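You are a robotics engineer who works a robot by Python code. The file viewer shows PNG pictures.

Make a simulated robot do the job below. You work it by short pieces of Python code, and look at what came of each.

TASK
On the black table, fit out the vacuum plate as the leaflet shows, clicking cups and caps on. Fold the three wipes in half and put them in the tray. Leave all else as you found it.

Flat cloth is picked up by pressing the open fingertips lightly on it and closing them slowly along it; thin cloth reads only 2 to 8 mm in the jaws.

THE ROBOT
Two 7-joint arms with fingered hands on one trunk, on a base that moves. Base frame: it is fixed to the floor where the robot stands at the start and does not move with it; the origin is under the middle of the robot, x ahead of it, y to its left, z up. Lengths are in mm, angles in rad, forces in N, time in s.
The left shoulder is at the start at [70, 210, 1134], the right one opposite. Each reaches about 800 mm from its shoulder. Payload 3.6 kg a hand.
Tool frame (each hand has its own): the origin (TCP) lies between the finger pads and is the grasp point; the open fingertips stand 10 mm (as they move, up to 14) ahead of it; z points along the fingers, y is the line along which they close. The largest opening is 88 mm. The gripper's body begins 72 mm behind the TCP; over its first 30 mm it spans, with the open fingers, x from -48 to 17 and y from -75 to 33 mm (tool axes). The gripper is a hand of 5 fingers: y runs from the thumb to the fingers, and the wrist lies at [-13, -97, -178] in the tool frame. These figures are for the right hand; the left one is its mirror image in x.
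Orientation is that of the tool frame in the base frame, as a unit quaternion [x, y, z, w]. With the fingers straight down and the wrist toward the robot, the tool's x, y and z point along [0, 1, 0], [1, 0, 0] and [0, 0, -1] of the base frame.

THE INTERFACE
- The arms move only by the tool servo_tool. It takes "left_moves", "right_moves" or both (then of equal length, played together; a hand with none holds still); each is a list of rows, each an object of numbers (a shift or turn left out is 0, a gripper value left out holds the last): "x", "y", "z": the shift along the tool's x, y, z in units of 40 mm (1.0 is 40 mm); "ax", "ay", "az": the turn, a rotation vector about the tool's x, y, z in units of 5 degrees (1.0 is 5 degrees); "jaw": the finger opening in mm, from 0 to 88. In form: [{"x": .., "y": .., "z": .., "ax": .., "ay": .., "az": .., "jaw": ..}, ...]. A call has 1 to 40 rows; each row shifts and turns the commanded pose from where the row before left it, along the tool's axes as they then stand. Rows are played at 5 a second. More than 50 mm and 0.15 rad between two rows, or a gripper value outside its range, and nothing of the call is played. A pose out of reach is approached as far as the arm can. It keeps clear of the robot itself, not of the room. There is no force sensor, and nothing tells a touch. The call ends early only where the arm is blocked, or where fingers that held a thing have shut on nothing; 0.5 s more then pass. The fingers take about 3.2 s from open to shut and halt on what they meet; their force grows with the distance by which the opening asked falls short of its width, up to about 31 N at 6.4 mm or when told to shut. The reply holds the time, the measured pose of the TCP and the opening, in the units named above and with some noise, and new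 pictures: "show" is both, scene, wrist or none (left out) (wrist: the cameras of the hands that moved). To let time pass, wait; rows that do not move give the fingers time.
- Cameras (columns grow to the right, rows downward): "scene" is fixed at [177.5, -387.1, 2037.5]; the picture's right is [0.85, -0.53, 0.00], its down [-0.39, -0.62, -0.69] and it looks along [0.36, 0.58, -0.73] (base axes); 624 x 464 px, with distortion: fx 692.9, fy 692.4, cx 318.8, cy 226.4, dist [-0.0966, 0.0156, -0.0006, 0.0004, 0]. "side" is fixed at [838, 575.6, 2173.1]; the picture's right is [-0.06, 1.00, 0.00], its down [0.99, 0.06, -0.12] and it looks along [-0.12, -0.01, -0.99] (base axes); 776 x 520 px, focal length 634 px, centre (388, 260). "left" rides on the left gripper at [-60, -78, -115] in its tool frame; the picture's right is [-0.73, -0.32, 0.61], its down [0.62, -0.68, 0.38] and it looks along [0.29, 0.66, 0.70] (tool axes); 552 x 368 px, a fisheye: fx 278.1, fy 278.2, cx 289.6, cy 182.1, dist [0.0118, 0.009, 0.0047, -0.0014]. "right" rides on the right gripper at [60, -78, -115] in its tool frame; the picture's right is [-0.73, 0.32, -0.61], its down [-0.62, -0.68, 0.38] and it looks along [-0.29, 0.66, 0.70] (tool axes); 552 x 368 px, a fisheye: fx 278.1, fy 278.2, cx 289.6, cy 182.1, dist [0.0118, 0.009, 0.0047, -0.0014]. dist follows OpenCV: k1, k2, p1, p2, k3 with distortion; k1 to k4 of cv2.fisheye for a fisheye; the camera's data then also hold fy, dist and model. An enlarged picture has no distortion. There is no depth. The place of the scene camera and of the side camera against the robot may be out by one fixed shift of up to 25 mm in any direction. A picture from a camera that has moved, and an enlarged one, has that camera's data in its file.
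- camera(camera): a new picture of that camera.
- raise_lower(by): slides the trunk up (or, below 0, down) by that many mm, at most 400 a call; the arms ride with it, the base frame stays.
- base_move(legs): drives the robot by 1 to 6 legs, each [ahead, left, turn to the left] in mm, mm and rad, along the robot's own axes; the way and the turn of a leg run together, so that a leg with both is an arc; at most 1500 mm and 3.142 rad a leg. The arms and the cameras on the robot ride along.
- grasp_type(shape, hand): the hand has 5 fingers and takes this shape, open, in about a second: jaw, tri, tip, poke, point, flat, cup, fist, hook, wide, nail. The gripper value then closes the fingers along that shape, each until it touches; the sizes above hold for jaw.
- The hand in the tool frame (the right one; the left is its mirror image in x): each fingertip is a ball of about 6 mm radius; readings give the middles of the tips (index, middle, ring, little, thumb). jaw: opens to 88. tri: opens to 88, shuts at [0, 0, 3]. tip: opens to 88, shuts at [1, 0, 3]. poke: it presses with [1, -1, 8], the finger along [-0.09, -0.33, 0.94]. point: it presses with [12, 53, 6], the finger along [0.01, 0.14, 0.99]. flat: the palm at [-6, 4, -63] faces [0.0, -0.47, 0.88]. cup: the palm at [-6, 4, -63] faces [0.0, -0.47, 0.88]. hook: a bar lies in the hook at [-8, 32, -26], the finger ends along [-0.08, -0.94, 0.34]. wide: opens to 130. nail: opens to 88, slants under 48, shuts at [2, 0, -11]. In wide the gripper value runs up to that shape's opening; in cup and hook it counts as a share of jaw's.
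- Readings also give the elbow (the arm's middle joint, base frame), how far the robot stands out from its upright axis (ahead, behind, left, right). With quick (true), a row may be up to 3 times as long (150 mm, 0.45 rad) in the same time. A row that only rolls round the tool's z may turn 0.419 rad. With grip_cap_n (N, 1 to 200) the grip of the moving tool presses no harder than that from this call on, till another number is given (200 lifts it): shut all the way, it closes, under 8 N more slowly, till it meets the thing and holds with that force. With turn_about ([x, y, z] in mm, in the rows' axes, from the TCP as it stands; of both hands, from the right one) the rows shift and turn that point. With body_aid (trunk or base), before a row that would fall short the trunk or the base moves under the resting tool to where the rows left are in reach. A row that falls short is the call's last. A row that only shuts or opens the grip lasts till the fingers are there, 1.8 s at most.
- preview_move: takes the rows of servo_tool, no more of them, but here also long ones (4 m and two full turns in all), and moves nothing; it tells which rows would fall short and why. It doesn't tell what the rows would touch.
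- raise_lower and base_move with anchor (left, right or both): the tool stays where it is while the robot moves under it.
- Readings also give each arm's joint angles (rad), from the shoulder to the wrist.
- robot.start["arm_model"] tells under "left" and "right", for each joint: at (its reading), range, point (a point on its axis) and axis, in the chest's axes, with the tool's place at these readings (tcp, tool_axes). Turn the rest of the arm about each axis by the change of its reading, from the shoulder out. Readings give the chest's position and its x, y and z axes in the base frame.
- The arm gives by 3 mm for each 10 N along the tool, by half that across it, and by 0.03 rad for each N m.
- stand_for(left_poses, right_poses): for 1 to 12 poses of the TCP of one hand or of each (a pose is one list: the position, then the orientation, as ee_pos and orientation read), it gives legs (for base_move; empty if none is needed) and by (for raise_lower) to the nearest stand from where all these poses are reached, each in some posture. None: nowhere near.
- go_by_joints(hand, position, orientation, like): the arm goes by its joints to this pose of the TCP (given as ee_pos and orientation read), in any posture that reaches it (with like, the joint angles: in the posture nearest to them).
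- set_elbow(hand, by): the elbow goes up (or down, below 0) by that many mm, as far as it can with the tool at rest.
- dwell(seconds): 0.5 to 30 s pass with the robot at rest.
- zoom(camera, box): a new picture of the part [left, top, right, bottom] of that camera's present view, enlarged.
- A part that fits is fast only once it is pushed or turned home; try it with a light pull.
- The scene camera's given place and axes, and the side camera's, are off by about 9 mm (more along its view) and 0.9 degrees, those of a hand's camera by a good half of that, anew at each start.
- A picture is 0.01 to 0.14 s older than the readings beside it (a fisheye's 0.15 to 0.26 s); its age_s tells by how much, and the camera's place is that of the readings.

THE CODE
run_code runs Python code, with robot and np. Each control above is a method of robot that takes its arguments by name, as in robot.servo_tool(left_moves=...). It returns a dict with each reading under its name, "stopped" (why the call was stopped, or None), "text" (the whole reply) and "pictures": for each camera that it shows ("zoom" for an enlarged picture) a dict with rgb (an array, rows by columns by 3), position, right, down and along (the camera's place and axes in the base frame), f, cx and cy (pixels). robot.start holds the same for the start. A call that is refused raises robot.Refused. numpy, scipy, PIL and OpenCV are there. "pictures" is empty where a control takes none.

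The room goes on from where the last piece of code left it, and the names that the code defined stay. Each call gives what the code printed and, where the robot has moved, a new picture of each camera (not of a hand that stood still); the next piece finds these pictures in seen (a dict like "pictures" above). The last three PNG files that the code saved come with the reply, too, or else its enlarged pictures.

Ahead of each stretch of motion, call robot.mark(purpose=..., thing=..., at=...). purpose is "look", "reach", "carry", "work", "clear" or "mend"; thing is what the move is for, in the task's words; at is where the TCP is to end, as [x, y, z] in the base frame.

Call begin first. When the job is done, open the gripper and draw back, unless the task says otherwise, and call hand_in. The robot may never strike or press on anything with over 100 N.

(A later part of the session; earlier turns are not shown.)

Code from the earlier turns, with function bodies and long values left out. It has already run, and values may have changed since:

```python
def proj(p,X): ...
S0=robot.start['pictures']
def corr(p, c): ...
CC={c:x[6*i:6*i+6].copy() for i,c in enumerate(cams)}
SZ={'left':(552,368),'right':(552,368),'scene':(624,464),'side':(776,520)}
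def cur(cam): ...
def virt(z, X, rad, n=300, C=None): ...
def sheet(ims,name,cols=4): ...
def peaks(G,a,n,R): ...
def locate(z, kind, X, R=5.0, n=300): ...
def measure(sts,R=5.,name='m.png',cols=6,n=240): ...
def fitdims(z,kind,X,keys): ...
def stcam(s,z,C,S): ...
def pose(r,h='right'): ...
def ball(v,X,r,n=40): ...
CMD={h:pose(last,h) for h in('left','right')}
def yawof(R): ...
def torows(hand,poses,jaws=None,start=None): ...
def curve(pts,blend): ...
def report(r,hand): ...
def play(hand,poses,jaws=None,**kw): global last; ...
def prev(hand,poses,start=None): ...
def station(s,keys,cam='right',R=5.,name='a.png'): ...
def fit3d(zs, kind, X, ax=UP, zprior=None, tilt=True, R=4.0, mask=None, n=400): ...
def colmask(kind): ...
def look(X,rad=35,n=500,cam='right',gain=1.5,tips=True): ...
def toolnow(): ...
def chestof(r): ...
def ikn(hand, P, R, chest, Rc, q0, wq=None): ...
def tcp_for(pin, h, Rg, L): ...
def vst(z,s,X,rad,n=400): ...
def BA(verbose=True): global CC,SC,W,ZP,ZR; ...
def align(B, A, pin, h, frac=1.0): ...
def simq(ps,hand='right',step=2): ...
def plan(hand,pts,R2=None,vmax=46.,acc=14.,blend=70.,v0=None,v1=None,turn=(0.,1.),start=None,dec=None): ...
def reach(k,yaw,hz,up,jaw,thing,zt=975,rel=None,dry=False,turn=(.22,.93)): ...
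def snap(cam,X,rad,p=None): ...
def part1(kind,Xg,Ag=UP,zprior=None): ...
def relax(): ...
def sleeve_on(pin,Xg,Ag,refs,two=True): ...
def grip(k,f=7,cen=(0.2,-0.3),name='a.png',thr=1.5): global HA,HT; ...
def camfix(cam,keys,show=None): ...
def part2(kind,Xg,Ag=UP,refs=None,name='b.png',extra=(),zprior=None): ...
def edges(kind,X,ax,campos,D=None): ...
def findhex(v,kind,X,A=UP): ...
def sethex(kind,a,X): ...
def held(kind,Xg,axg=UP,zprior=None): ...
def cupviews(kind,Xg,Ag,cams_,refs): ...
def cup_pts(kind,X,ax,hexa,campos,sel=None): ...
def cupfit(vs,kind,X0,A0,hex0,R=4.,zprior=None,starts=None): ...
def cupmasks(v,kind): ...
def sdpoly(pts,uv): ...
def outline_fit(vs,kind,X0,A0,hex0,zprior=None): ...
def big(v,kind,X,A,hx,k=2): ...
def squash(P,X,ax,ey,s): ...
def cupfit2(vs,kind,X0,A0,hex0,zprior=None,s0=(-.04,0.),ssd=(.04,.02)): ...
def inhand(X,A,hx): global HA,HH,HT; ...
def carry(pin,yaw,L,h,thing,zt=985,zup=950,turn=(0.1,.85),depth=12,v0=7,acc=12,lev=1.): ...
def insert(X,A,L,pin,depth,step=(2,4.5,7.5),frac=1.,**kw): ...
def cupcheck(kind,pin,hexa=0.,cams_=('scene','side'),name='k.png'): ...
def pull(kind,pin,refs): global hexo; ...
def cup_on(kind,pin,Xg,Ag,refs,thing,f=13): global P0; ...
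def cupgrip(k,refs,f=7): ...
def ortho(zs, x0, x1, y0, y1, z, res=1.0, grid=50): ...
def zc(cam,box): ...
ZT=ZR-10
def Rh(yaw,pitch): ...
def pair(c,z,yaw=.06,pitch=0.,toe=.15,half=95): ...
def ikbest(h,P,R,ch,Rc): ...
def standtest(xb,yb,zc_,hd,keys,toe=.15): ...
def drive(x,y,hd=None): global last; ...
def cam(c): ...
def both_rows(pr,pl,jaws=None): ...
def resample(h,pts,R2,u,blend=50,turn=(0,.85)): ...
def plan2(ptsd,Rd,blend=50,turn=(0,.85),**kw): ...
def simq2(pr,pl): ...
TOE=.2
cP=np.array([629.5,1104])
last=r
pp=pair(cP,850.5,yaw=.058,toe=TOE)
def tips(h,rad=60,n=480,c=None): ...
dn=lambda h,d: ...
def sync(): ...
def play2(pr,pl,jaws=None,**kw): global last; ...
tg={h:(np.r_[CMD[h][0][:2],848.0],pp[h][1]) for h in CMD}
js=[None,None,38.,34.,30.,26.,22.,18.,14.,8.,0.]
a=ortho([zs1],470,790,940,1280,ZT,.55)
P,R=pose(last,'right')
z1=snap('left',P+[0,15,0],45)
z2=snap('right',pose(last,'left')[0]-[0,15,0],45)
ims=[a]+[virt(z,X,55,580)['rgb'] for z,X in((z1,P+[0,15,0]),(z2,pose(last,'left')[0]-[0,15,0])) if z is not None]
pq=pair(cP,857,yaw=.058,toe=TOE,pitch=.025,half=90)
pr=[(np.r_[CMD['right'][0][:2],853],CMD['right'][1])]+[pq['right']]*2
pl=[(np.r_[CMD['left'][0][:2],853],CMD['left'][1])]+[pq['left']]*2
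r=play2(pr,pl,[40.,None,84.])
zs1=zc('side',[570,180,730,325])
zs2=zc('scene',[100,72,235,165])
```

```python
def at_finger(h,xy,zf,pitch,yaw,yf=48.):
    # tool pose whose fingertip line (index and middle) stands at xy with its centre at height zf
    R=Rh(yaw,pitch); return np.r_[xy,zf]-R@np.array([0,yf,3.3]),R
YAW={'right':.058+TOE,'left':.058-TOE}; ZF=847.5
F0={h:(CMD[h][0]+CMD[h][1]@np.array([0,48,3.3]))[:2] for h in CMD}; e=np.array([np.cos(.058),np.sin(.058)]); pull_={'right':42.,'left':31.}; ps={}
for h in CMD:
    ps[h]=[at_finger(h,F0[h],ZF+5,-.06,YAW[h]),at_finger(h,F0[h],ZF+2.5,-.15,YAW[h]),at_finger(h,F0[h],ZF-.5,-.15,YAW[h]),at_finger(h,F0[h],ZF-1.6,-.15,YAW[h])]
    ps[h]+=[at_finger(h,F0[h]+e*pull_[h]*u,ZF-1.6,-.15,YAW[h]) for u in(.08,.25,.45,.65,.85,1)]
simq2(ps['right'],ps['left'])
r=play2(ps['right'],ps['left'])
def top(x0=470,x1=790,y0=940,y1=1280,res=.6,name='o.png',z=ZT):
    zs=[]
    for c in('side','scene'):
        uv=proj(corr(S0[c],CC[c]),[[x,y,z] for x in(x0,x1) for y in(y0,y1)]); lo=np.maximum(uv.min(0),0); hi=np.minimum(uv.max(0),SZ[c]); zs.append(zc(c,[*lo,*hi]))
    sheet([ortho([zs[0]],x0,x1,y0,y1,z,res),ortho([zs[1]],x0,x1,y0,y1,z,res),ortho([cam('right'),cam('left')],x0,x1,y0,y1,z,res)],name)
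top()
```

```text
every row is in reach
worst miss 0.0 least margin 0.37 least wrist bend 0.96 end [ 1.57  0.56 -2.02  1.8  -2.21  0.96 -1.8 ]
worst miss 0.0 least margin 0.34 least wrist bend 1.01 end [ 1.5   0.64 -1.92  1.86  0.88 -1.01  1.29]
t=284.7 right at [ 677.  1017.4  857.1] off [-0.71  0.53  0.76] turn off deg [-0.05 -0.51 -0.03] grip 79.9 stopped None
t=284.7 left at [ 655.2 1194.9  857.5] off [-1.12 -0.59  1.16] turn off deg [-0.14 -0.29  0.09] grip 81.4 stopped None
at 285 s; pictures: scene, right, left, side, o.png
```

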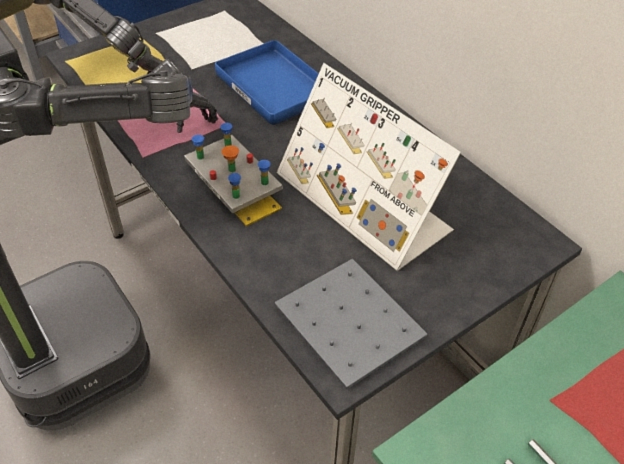

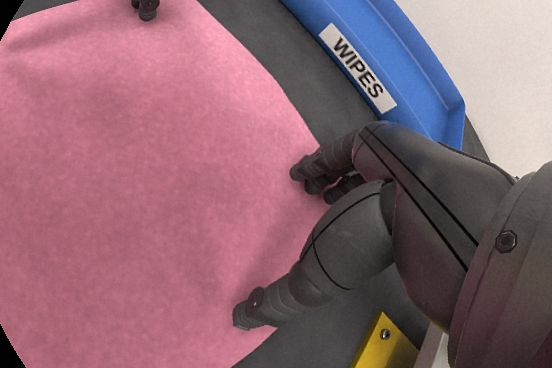

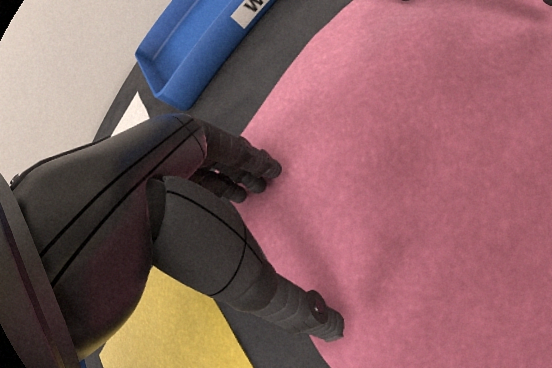

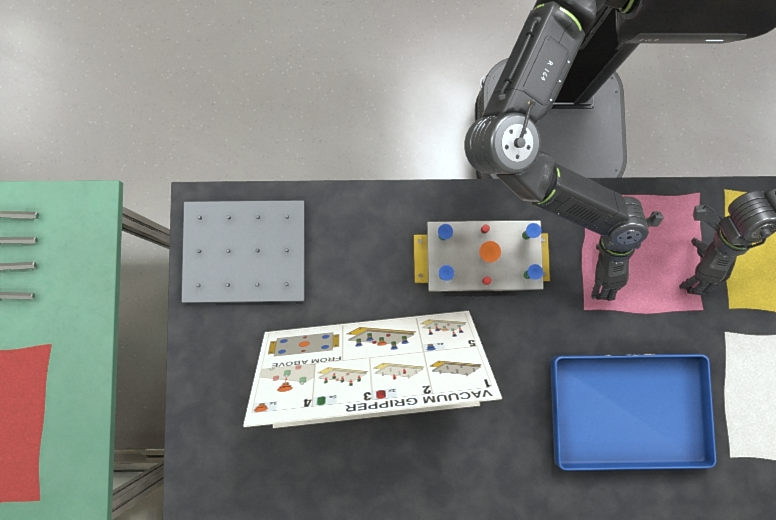

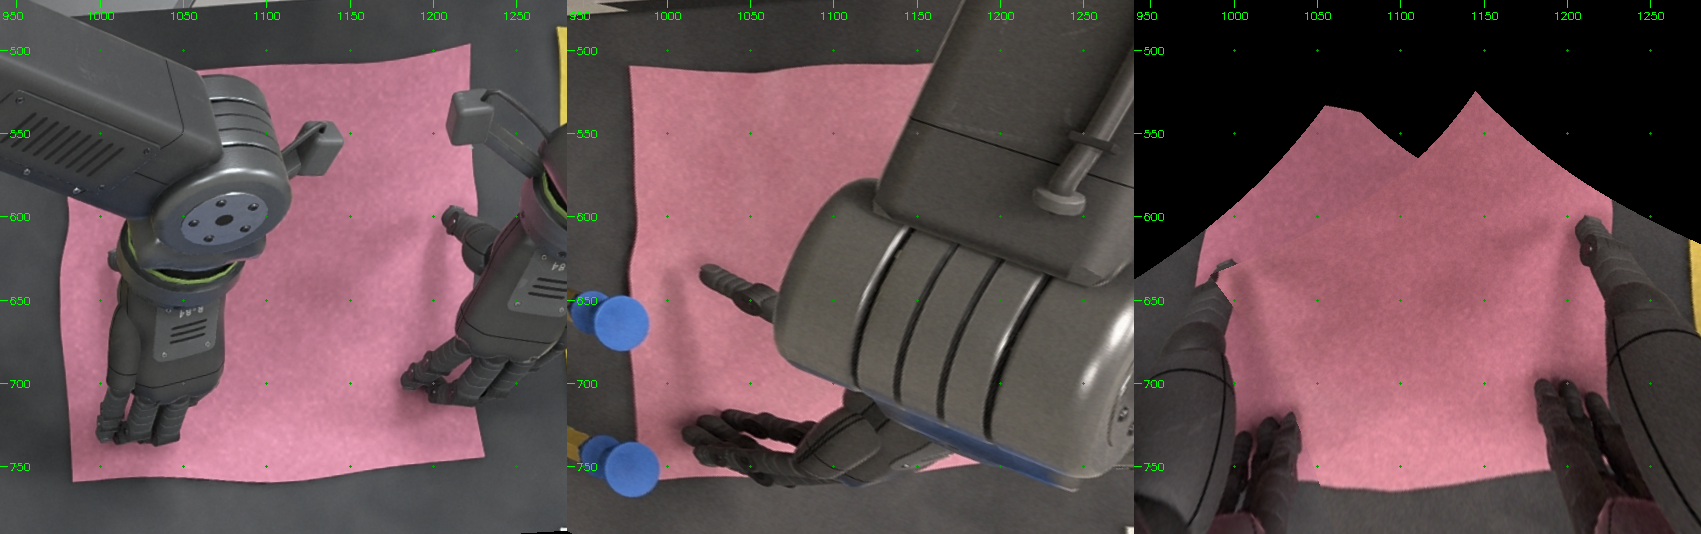

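```python
import inspect
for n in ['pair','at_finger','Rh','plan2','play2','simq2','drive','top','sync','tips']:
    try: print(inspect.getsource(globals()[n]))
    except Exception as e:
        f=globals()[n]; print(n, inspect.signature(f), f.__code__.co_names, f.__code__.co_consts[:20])
print(CMD['right'][0],CMD['left'][0])
print(last['text'] if 'text' in last else last.keys())
top(440,1100,880,1580,1.0,'t0')
```

```text
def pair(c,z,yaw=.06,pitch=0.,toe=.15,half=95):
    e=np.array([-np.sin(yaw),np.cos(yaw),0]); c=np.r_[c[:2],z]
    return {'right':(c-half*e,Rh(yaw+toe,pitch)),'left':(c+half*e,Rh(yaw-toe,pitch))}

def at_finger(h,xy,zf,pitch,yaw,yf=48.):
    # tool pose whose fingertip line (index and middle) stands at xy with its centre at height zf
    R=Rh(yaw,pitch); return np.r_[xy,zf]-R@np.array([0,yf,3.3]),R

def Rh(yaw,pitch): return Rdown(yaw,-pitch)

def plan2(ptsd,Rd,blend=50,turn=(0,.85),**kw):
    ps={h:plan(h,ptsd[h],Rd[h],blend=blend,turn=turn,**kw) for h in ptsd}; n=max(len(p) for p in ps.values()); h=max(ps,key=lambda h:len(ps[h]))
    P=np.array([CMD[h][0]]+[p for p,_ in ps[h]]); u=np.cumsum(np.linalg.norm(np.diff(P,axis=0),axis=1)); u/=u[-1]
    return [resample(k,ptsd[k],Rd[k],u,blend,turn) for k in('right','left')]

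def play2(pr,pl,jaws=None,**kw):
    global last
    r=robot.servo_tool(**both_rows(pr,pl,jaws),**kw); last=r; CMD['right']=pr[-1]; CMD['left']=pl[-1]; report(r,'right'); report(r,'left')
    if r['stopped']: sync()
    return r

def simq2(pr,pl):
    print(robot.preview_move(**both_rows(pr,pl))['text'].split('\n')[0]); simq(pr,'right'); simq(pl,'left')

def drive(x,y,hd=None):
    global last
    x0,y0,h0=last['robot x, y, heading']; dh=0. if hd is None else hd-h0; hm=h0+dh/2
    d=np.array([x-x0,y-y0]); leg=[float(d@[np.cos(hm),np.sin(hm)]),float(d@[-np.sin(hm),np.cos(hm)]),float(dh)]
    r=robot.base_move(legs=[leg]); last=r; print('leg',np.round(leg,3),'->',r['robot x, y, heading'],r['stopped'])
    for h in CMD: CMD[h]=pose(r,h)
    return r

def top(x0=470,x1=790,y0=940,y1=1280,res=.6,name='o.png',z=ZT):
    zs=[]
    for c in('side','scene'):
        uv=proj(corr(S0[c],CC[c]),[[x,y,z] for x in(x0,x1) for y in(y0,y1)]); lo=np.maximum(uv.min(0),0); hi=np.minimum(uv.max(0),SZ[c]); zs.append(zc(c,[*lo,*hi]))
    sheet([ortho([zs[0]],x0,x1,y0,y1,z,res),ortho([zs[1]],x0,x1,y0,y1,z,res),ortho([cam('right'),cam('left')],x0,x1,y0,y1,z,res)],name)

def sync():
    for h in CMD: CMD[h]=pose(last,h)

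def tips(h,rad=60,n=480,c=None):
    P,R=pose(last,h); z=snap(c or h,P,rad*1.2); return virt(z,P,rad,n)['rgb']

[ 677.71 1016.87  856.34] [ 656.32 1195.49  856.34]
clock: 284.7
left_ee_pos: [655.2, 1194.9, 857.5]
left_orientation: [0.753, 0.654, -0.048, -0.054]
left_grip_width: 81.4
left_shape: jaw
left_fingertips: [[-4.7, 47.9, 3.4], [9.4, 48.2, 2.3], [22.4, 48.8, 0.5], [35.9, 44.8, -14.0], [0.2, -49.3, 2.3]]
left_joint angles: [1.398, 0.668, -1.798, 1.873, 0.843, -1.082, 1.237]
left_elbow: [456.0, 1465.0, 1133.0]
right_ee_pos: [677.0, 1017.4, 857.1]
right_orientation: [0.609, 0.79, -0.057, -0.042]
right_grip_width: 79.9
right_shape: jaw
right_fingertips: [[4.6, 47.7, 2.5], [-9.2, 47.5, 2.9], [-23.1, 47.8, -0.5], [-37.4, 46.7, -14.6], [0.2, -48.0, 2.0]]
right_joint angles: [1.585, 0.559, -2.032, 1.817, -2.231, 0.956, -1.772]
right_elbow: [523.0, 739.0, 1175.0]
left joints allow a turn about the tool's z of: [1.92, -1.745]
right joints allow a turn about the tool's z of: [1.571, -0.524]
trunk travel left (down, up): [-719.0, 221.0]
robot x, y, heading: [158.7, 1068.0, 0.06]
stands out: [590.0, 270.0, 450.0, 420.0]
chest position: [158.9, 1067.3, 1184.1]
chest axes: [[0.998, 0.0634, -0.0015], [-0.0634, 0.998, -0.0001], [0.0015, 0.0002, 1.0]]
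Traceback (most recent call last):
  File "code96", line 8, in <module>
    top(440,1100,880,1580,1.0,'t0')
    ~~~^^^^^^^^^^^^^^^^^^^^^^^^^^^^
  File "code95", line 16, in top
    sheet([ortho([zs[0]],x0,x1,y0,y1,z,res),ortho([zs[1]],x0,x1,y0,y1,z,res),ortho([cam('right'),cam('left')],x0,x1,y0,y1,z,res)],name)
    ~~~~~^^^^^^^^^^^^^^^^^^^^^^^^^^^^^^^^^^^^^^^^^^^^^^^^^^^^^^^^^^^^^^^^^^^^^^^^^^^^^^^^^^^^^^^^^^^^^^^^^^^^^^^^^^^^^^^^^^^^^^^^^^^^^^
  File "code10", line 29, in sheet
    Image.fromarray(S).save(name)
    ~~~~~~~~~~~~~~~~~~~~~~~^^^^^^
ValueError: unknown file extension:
at 285 s; pictures: 1488_zoom.png, 1489_zoom.png
```

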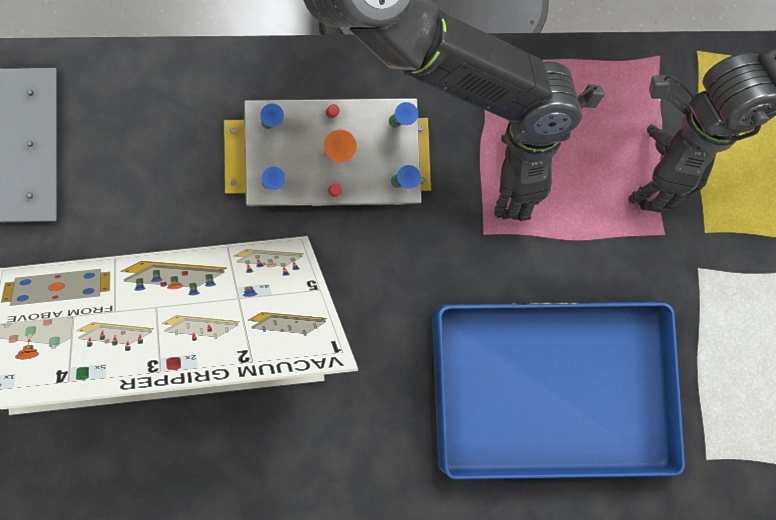

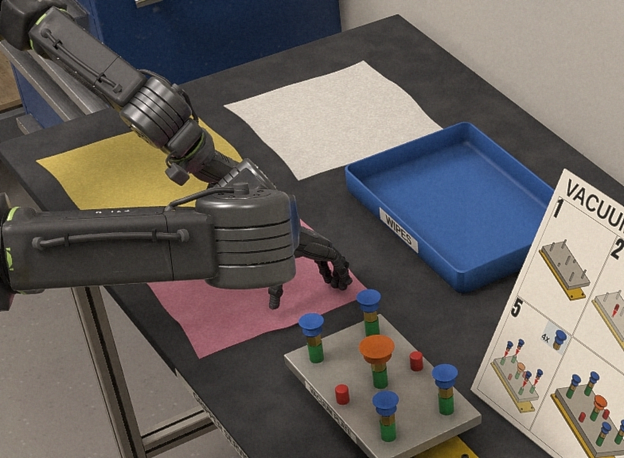

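```python
top(460,800,930,1280,.6,'t0.png')
```

```text
at 285 s; pictures: t0.png
```

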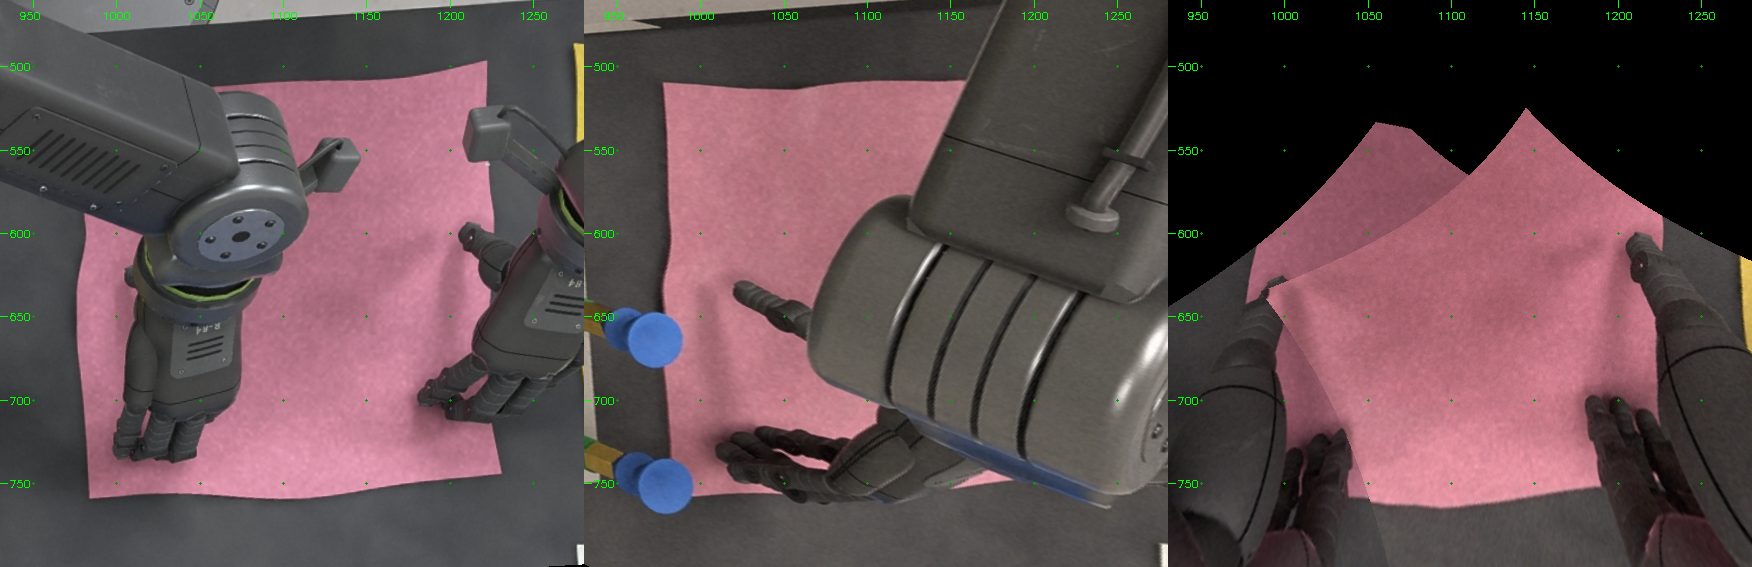

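```python
c=np.array([629.5,1103.])
robot.mark(purpose='reach',thing='pink wipe',at=[634,1013,848])
pp=pair(c,848.2,yaw=.058,pitch=.035,toe=.2,half=90)
pts={h:[CMD[h][0]+[-3,0,8],pp[h][0]+[4,0,14],pp[h][0]] for h in pp}
pr,pl=plan2(pts,{h:pp[h][1] for h in pp},blend=10,turn=(0.05,.8),vmax=20,acc=7,v1=3,dec=4)
print(len(pr)); simq2(pr,pl)
r=play2(pr,pl,[84]*len(pr))
for h in pp: print(h,r[h+'_fingertips'])
def tipw(r,h):
    P,R=pose(r,h); return (P+np.array(r[h+'_fingertips'])@R.T).round(1)
for h in pp: print(tipw(r,h))
```

```text
6
every row is in reach
worst miss 0.0 least margin 0.22 least wrist bend 1.0 end [ 1.62  0.58 -2.2   2.06 -2.64  1.02 -1.36]
worst miss 0.0 least margin 0.34 least wrist bend 1.06 end [ 1.45  0.71 -2.    2.07  0.48 -1.06  1.58]
t=286.3 right at [ 634.7 1014.2  850. ] off [-0.02  1.05  1.8 ] turn off deg [-0.21  0.26 -0.08] grip 81.0 stopped None
t=286.3 left at [ 624.6 1192.6  850. ] off [ 0.32 -0.25  1.8 ] turn off deg [0.   0.38 0.27] grip 81.0 stopped None
right [[4.6, 47.7, 2.5], [-10.7, 48.3, 3.9], [-23.1, 47.8, -0.5], [-37.4, 46.7, -14.6], [-0.8, -46.6, 2.0]]
left [[-4.7, 47.9, 3.4], [10.2, 47.5, 3.4], [22.4, 48.8, 0.5], [35.9, 44.8, -14.0], [1.7, -48.7, 1.8]]
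[[ 679.7 1030.8  848.9]
 [ 684.2 1016.1  847.6]
 [ 686.8 1004.   852. ]
 [ 688.9  989.8  866.1]
 [ 589.9 1001.6  846.6]]
[[ 671.5 1181.4  848. ]
 [ 673.1 1196.2  847.9]
 [ 676.  1208.1  850.9]
 [ 673.5 1222.1  865.2]
 [ 576.7 1200.9  846.8]]
at 286 s; pictures: scene, right, left, side
```

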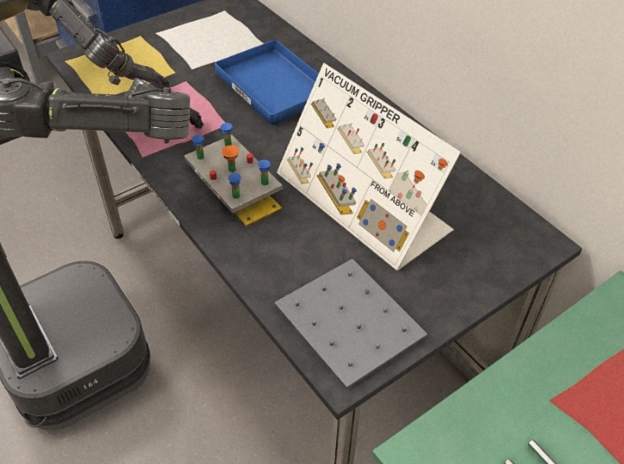

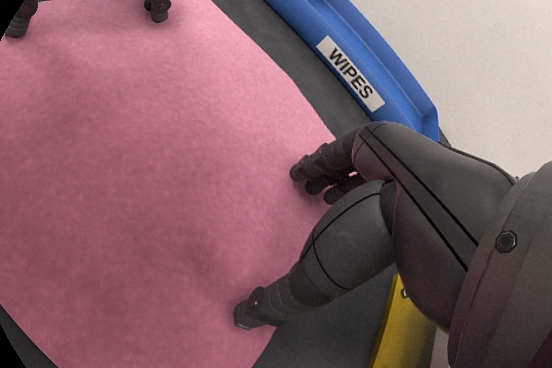

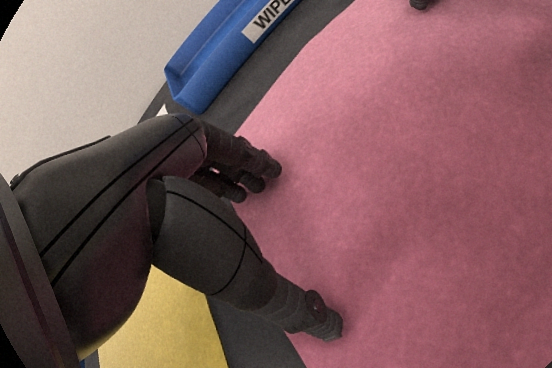

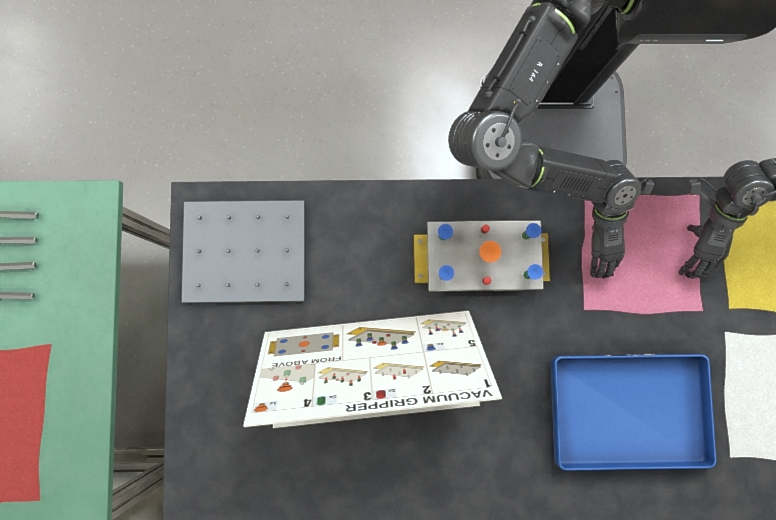

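```python
robot.mark(purpose='work',thing='pink wipe',at=[634,1013,848])
js=[76,68,60,52,44]
r=play2([CMD['right']]*len(js),[CMD['left']]*len(js),js)
for h in pp: print(tipw(r,h))
top(460,800,930,1280,.6,'t0.png')
```

```text
t=288.5 right at [ 634.6 1014.8  850.6] off [-0.12  1.65  2.4 ] turn off deg [-0.37  0.81  0.01] grip 33.0 stopped stopped in row 4 (left hand): the held thing left the tool; the commanded pose is now the measured one
t=288.5 left at [ 627.3 1192.5  850.3] off [ 3.02 -0.35  2.1 ] turn off deg [0.   0.38 0.27] grip 57.9 stopped stopped in row 4 (left hand): the held thing left the tool; the commanded pose is now the measured one
[[ 653.6 1024.8  847.8]
 [ 662.2 1012.4  849.7]
 [ 668.7 1000.3  850.9]
 [ 672.4  988.1  861. ]
 [ 626.1 1013.9  851.7]]
[[ 657.8 1183.5  847.7]
 [ 659.9 1197.3  848.5]
 [ 662.  1210.5  851. ]
 [ 665.3 1223.2  861.6]
 [ 586.7 1196.8  848.1]]
at 289 s; pictures: scene, right, left, side, t0.png
```

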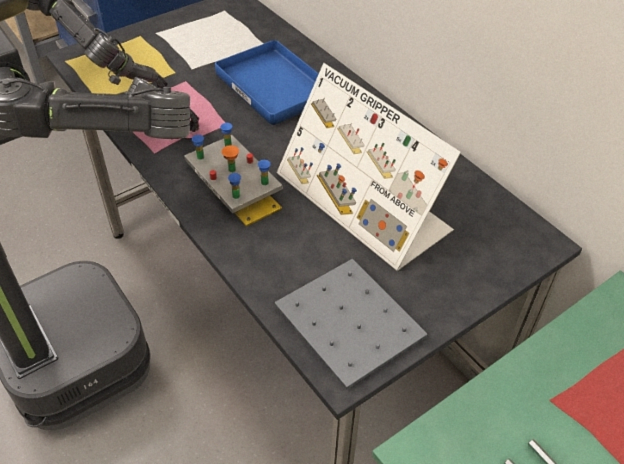

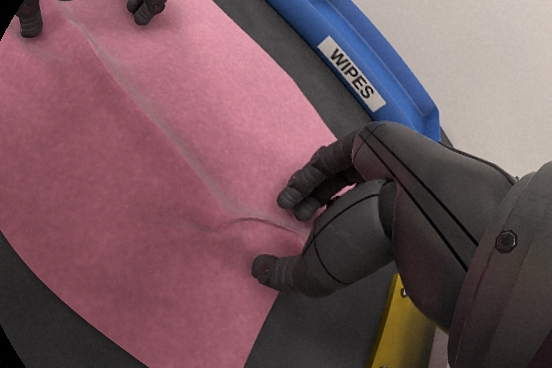

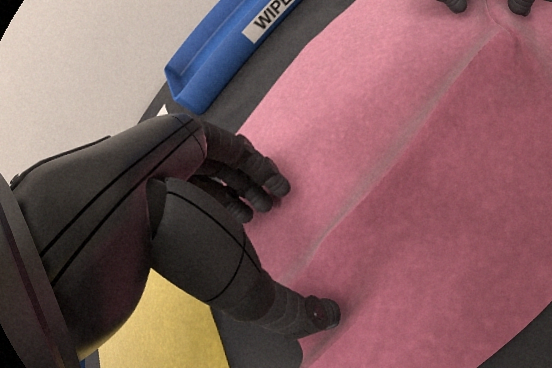

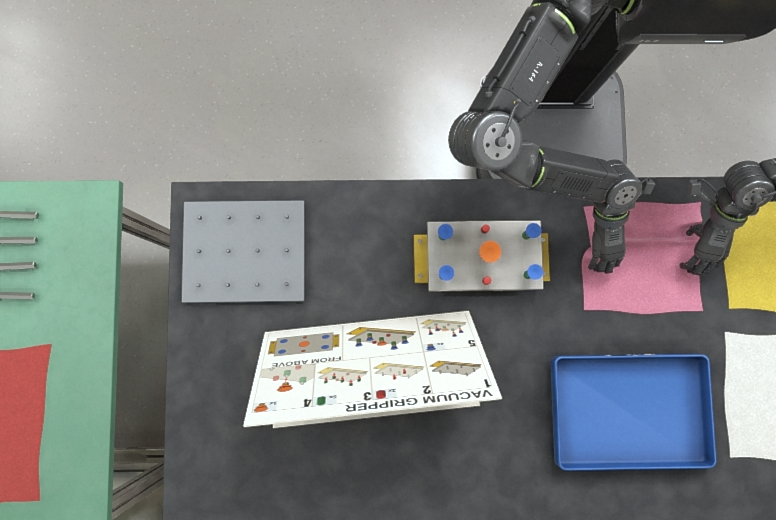

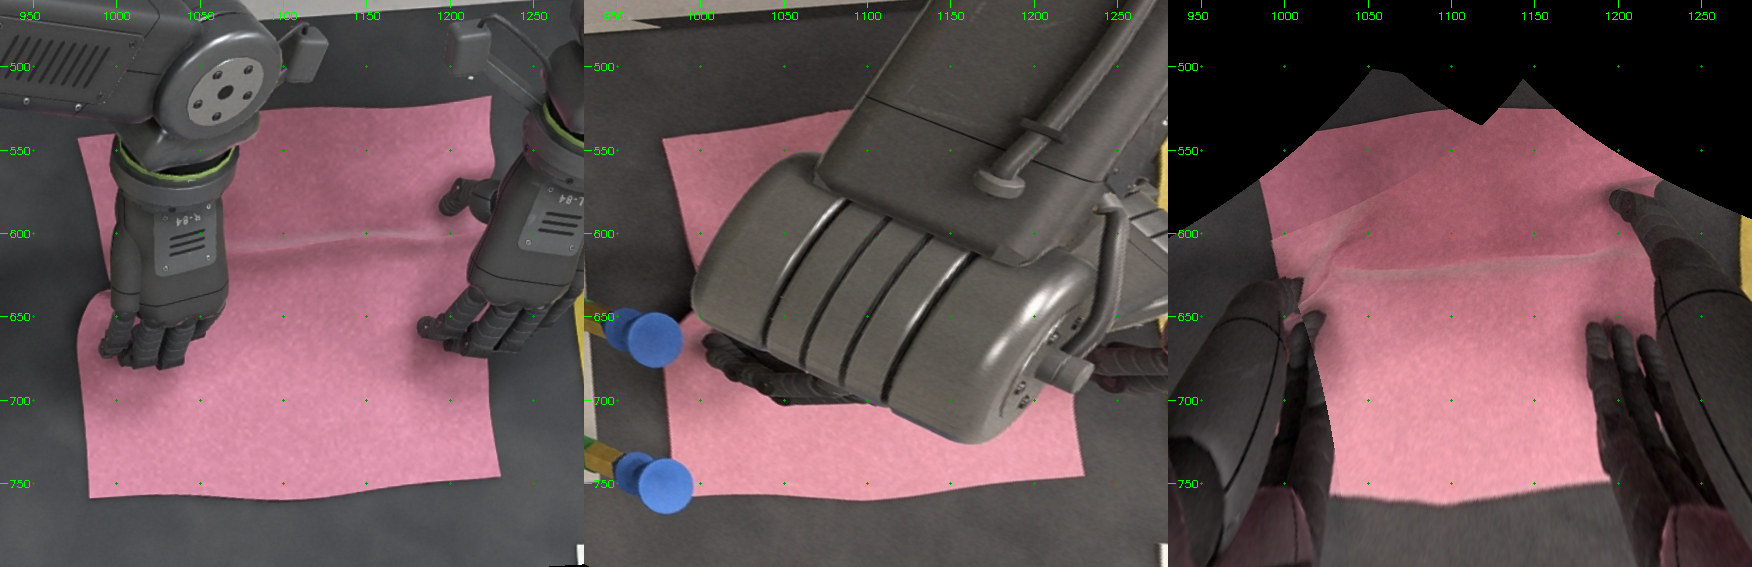

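```python
def play2j(pr,pl,jr,jl,**kw):
    global last
    r=robot.servo_tool(right_moves=torows('right',pr,jr),left_moves=torows('left',pl,jl),**kw); last=r; CMD['right']=pr[-1]; CMD['left']=pl[-1]; report(r,'right'); report(r,'left')
    if r['stopped']: sync()
    return r
for h in pp: print(last[h+'_fingertips'])
sheet([tips('right',60,600),tips('left',60,600)],'t1.png')
```

```text
[[4.8, 20.9, 3.2], [-9.4, 26.0, 1.4], [-22.7, 29.3, 0.3], [-35.5, 29.9, -9.7], [1.3, -8.4, -1.3]]
[[-4.7, 31.4, 3.5], [9.2, 31.6, 2.7], [22.6, 31.9, 0.2], [35.6, 33.8, -10.4], [-1.3, -40.9, 1.0]]
at 289 s; pictures: t1.png
```

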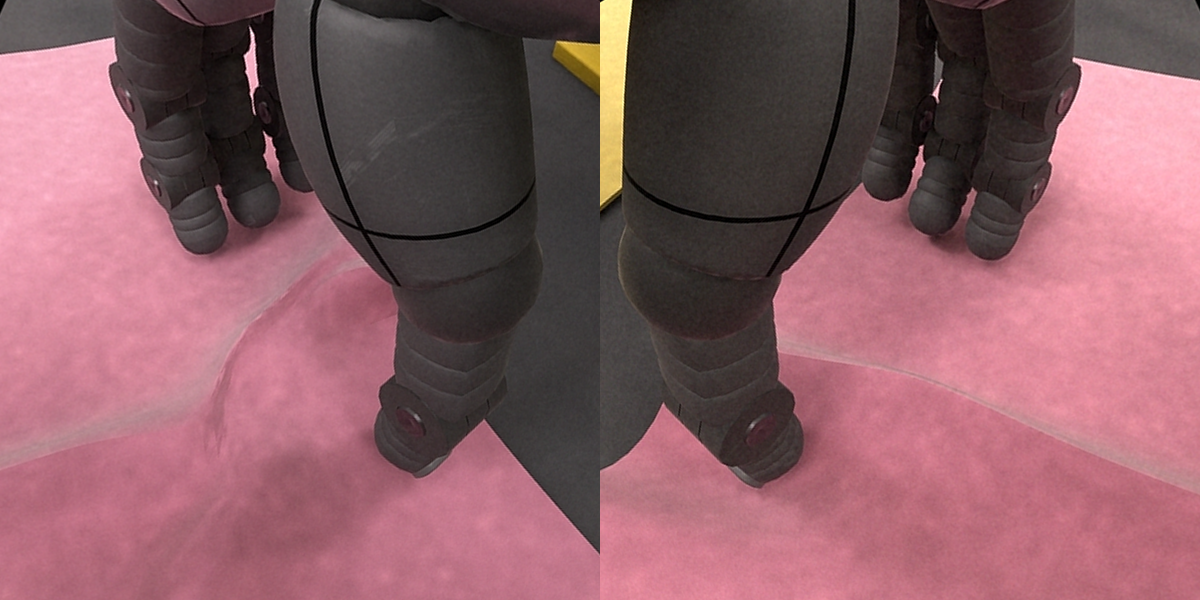

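```python
robot.mark(purpose='work',thing='pink wipe',at=[634,1014,849])
Q={'right':(np.array([634.,1014.3,848.8]),Rh(.258,-.005)),'left':(np.array([624.,1192.6,848.8]),Rh(-.142,.0))}
jr=[None,None,28,None,22]; jl=[None,50,44,38,32]
r=play2j([Q['right']]*5,[Q['left']]*5,jr,jl)
for h in pp: print(r[h+'_fingertips']); print(tipw(r,h))
top(460,800,930,1280,.6,'t0.png')
sheet([tips('right',60,600),tips('left',60,600)],'t1.png')
```

```text
t=292.7 right at [ 632.3 1014.4  850.9] off [-1.7  0.1  2.1] turn off deg [-0.11 -0.14  0.01] grip 22.0 stopped None
t=292.7 left at [ 622.3 1192.9  849.8] off [-1.7  0.3  1. ] turn off deg [-0.1  -0.24 -0.3 ] grip 23.1 stopped None
[[5.4, 17.1, 2.6], [-8.5, 17.0, 2.9], [-23.2, 18.3, 1.4], [-35.3, 19.3, -10.4], [-0.2, -16.7, 2.0]]
[[ 647.4 1024.   848.2]
 [ 650.9 1010.5  848. ]
 [ 655.9  996.6  849.5]
 [ 660.   985.2  861.3]
 [ 616.2 1009.9  849. ]]
[[-5.4, 13.0, 2.3], [9.9, 19.2, 1.6], [23.5, 12.7, 0.2], [36.2, 16.0, -10.3], [-2.0, -9.3, 0.2]]
[[ 634.4 1185.6  847.6]
 [ 642.8 1199.9  848.3]
 [ 638.3 1214.3  849.6]
 [ 643.4 1226.4  860.1]
 [ 612.8 1192.3  849.6]]
at 293 s; pictures: scene, right, left, side, t0.png, t1.png
```

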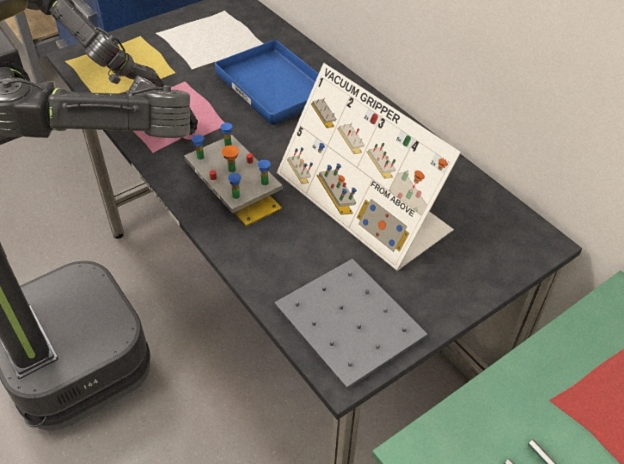

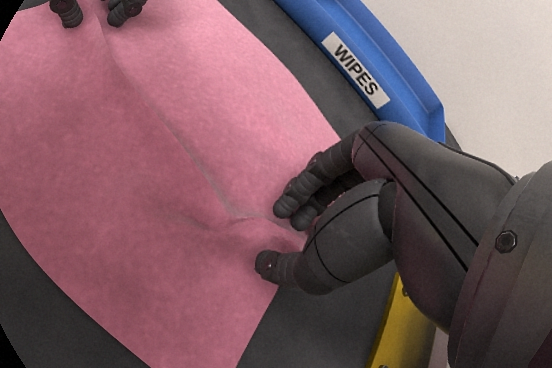

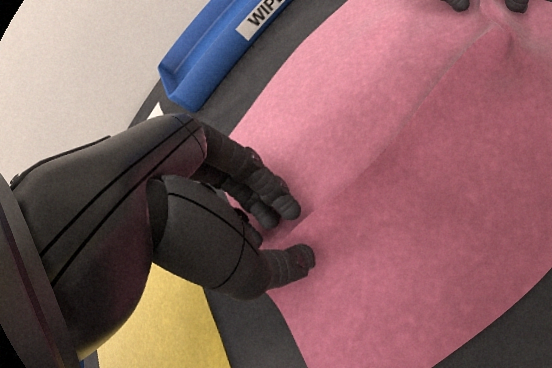

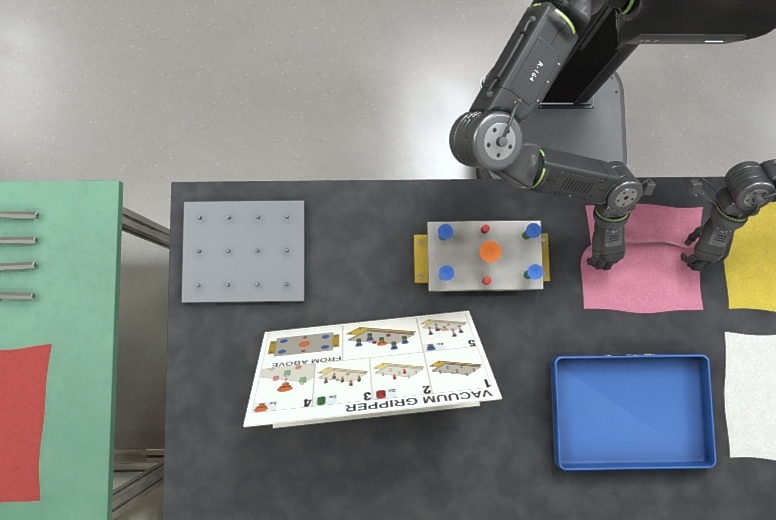

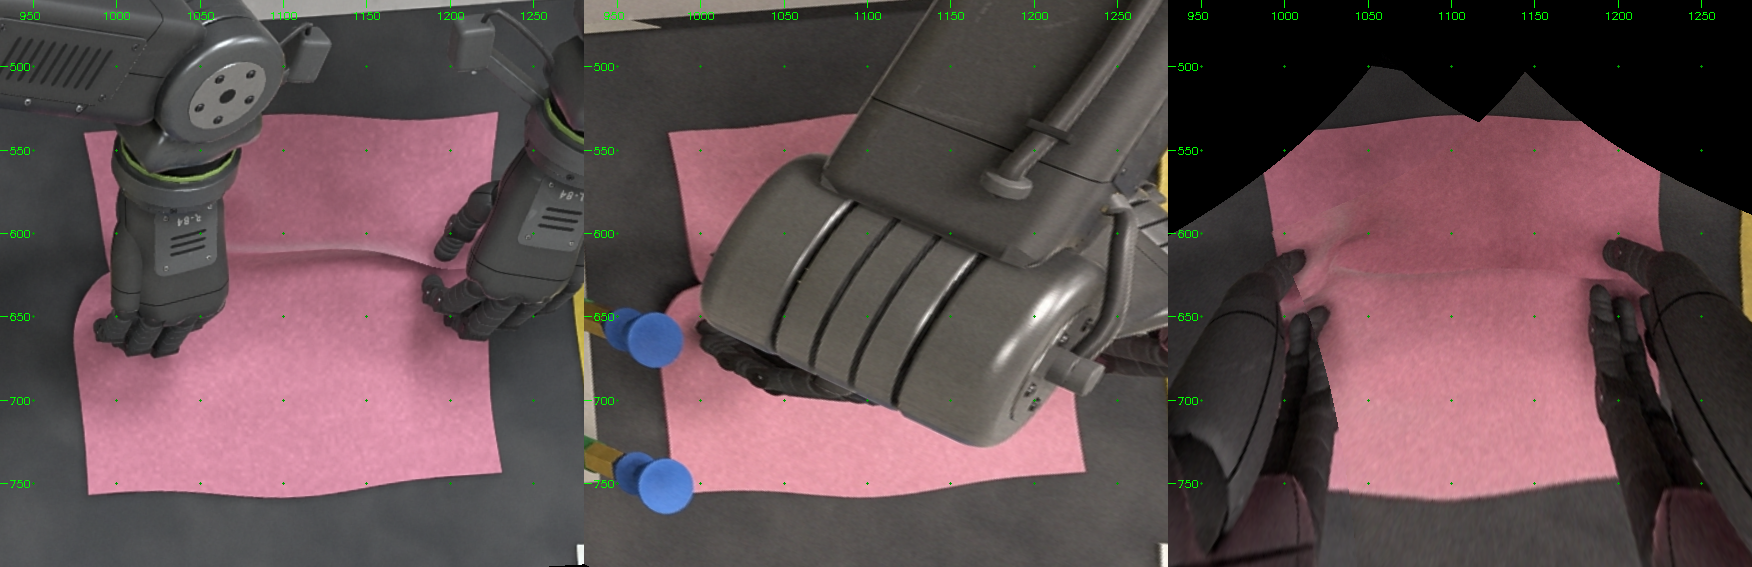

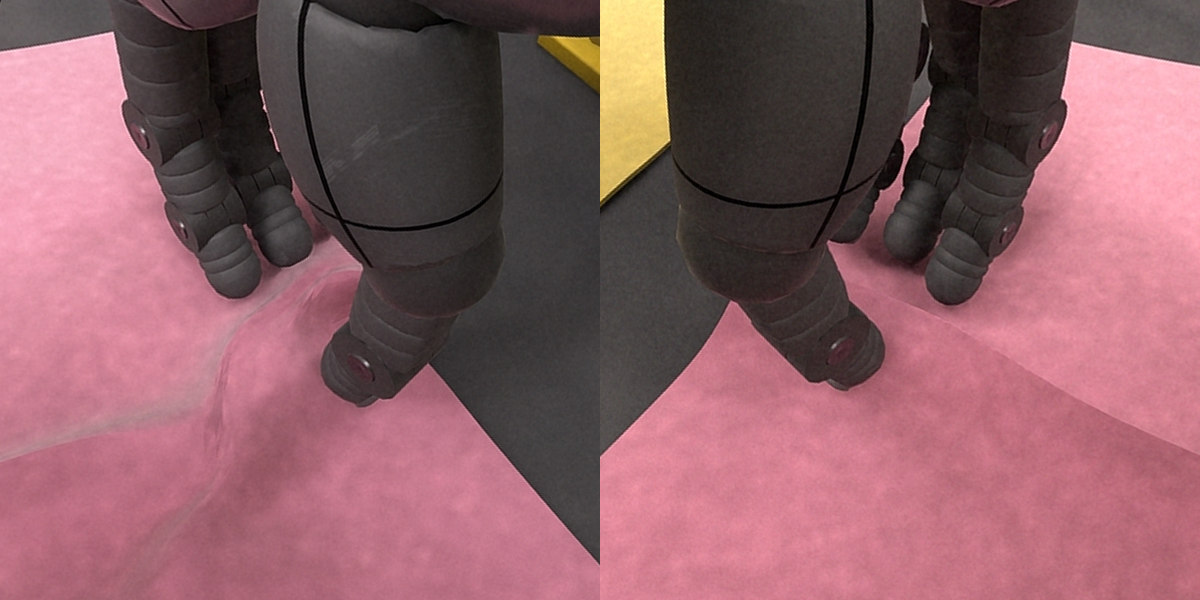

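```python
def sh(h,d): 
    P,R=Q[h]; return P+R[:,1]*d+np.array([0,0,0.]),R
ds=[3.5,7,10,10]; jr=[16,None,0,0]; jl=[24,16,0,0]
r=play2j([sh('right',d) for d in ds],[sh('left',d) for d in ds],jr,jl)
for h in pp: print(r[h+'_fingertips']); print(tipw(r,h))
top(460,800,930,1280,.6,'t0.png')
sheet([tips('right',60,600),tips('left',60,600)],'t1.png')
```

```text
t=294.8 right at [ 642.  1016.7  850.3] off [-1.67 -0.15  1.55] turn off deg [-0.11 -0.14  0.01] grip 8.4 stopped None
t=294.8 left at [ 631.7 1191.1  849.2] off [-2.2  -0.08  0.4 ] turn off deg [-0.09 -0.08 -0.3 ] grip 11.0 stopped None
[[5.8, 8.2, 3.1], [-8.7, 10.2, 2.7], [-22.9, 6.4, 0.0], [-35.8, 7.8, -9.8], [1.1, -2.6, -0.8]]
[[ 648.4 1024.4  847.2]
 [ 654.1 1010.9  847.6]
 [ 654.   996.2  850.3]
 [ 658.7  984.1  860.2]
 [ 639.2 1017.1  851.1]]
[[-5.2, 8.2, 1.3], [9.3, 9.8, 1.0], [22.8, 9.9, 0.2], [36.4, 9.9, -10.2], [-0.8, 1.9, -2.0]]
[[ 639.1 1184.8  847.9]
 [ 642.8 1198.9  848.2]
 [ 644.8 1212.2  849. ]
 [ 646.8 1225.7  859.4]
 [ 633.5 1190.   851.2]]
at 295 s; pictures: scene, right, left, side, t0.png, t1.png
```

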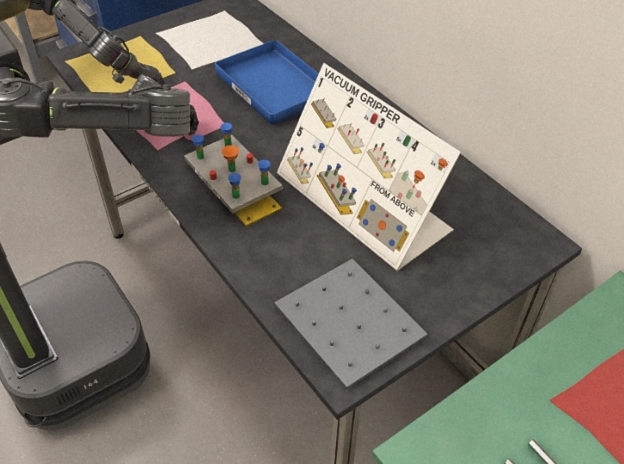

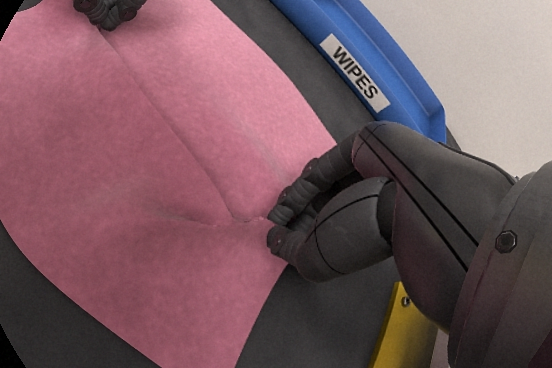

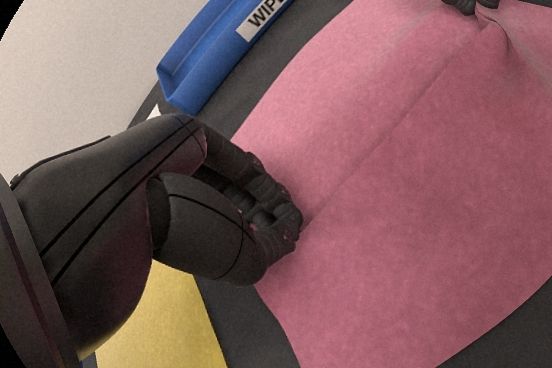

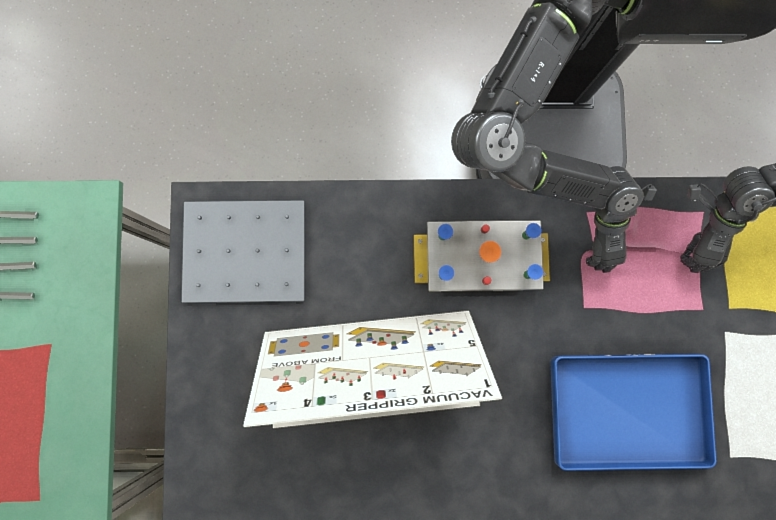

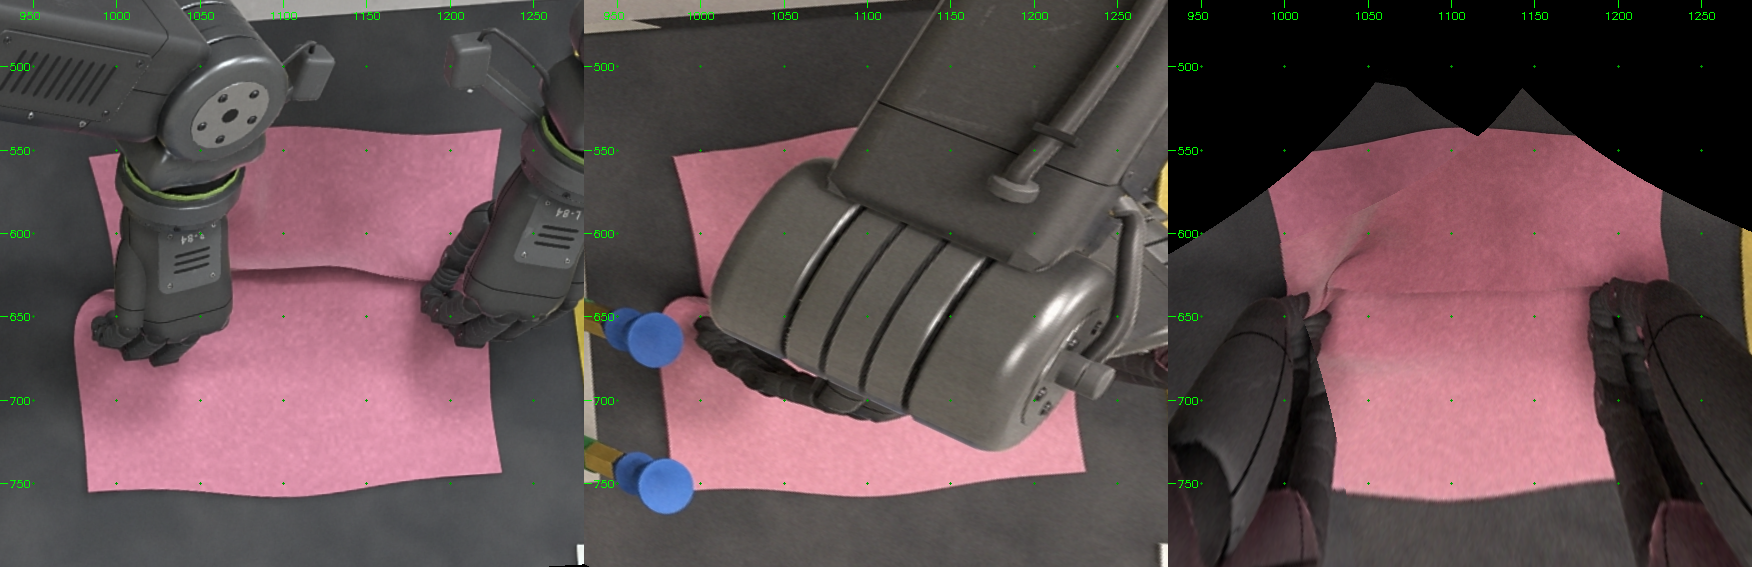

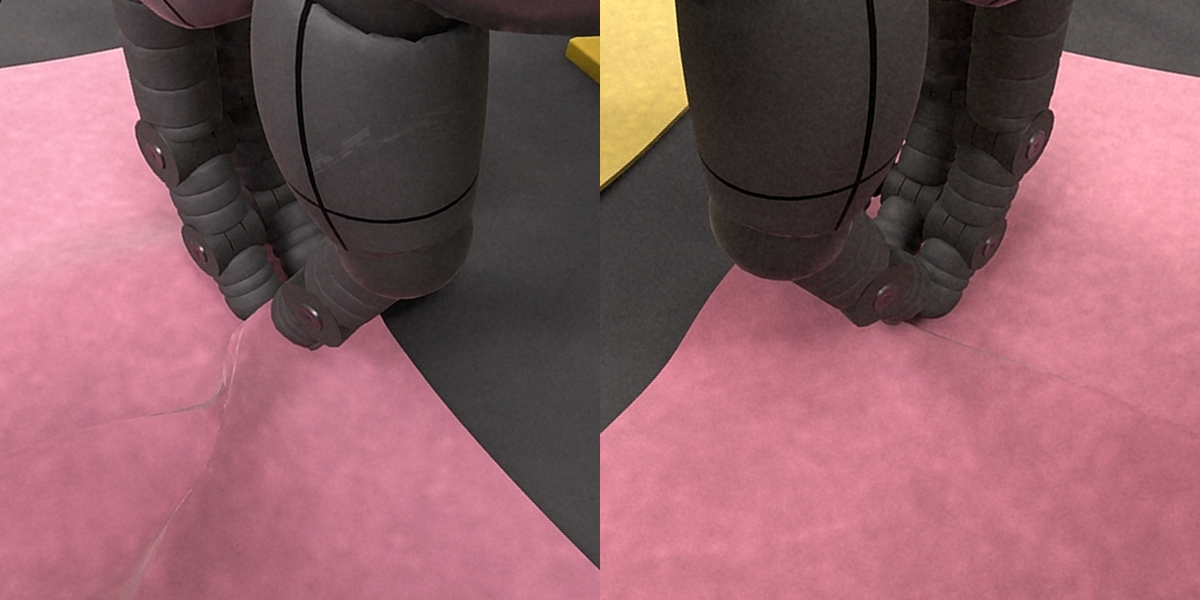

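```python
robot.mark(purpose='carry',thing='pink wipe',at=[642,1017,880])
zs=[3,9,18,28]
b={h:CMD[h] for h in CMD}
r=play2j([(b['right'][0]+[0,0,z],b['right'][1]) for z in zs],[(b['left'][0]+[0,0,z],b['left'][1]) for z in zs],None,None)
for h in pp: print(r[h+'_fingertips'])
top(460,800,930,1280,.6,'t0.png')
sheet([tips('right',60,600),tips('left',60,600)],'t1.png')
```

```text
t=296.3 right at [ 641.6 1016.7  878. ] off [-2.07 -0.15  1.25] turn off deg [-0.11 -0.14  0.01] grip 4.4 stopped stopped in row 4 (left hand): the held thing left the tool; the commanded pose is now the measured one
t=296.3 left at [ 631.8 1191.5  876.9] off [-2.1   0.32  0.1 ] turn off deg [-0.09 -0.08 -0.3 ] grip 0.0 stopped stopped in row 4 (left hand): the held thing left the tool; the commanded pose is now the measured one
[[4.9, 9.3, 3.6], [-9.3, 8.6, 2.8], [-23.9, 2.2, -0.4], [-35.8, 5.1, -10.6], [1.1, -2.6, -0.8]]
[[-6.4, 3.9, 4.0], [10.3, 4.7, 3.3], [23.5, 3.3, -0.1], [36.3, 3.9, -9.7], [1.5, -2.9, 2.7]]
at 297 s; pictures: scene, right, left, side, t0.png, t1.png
```

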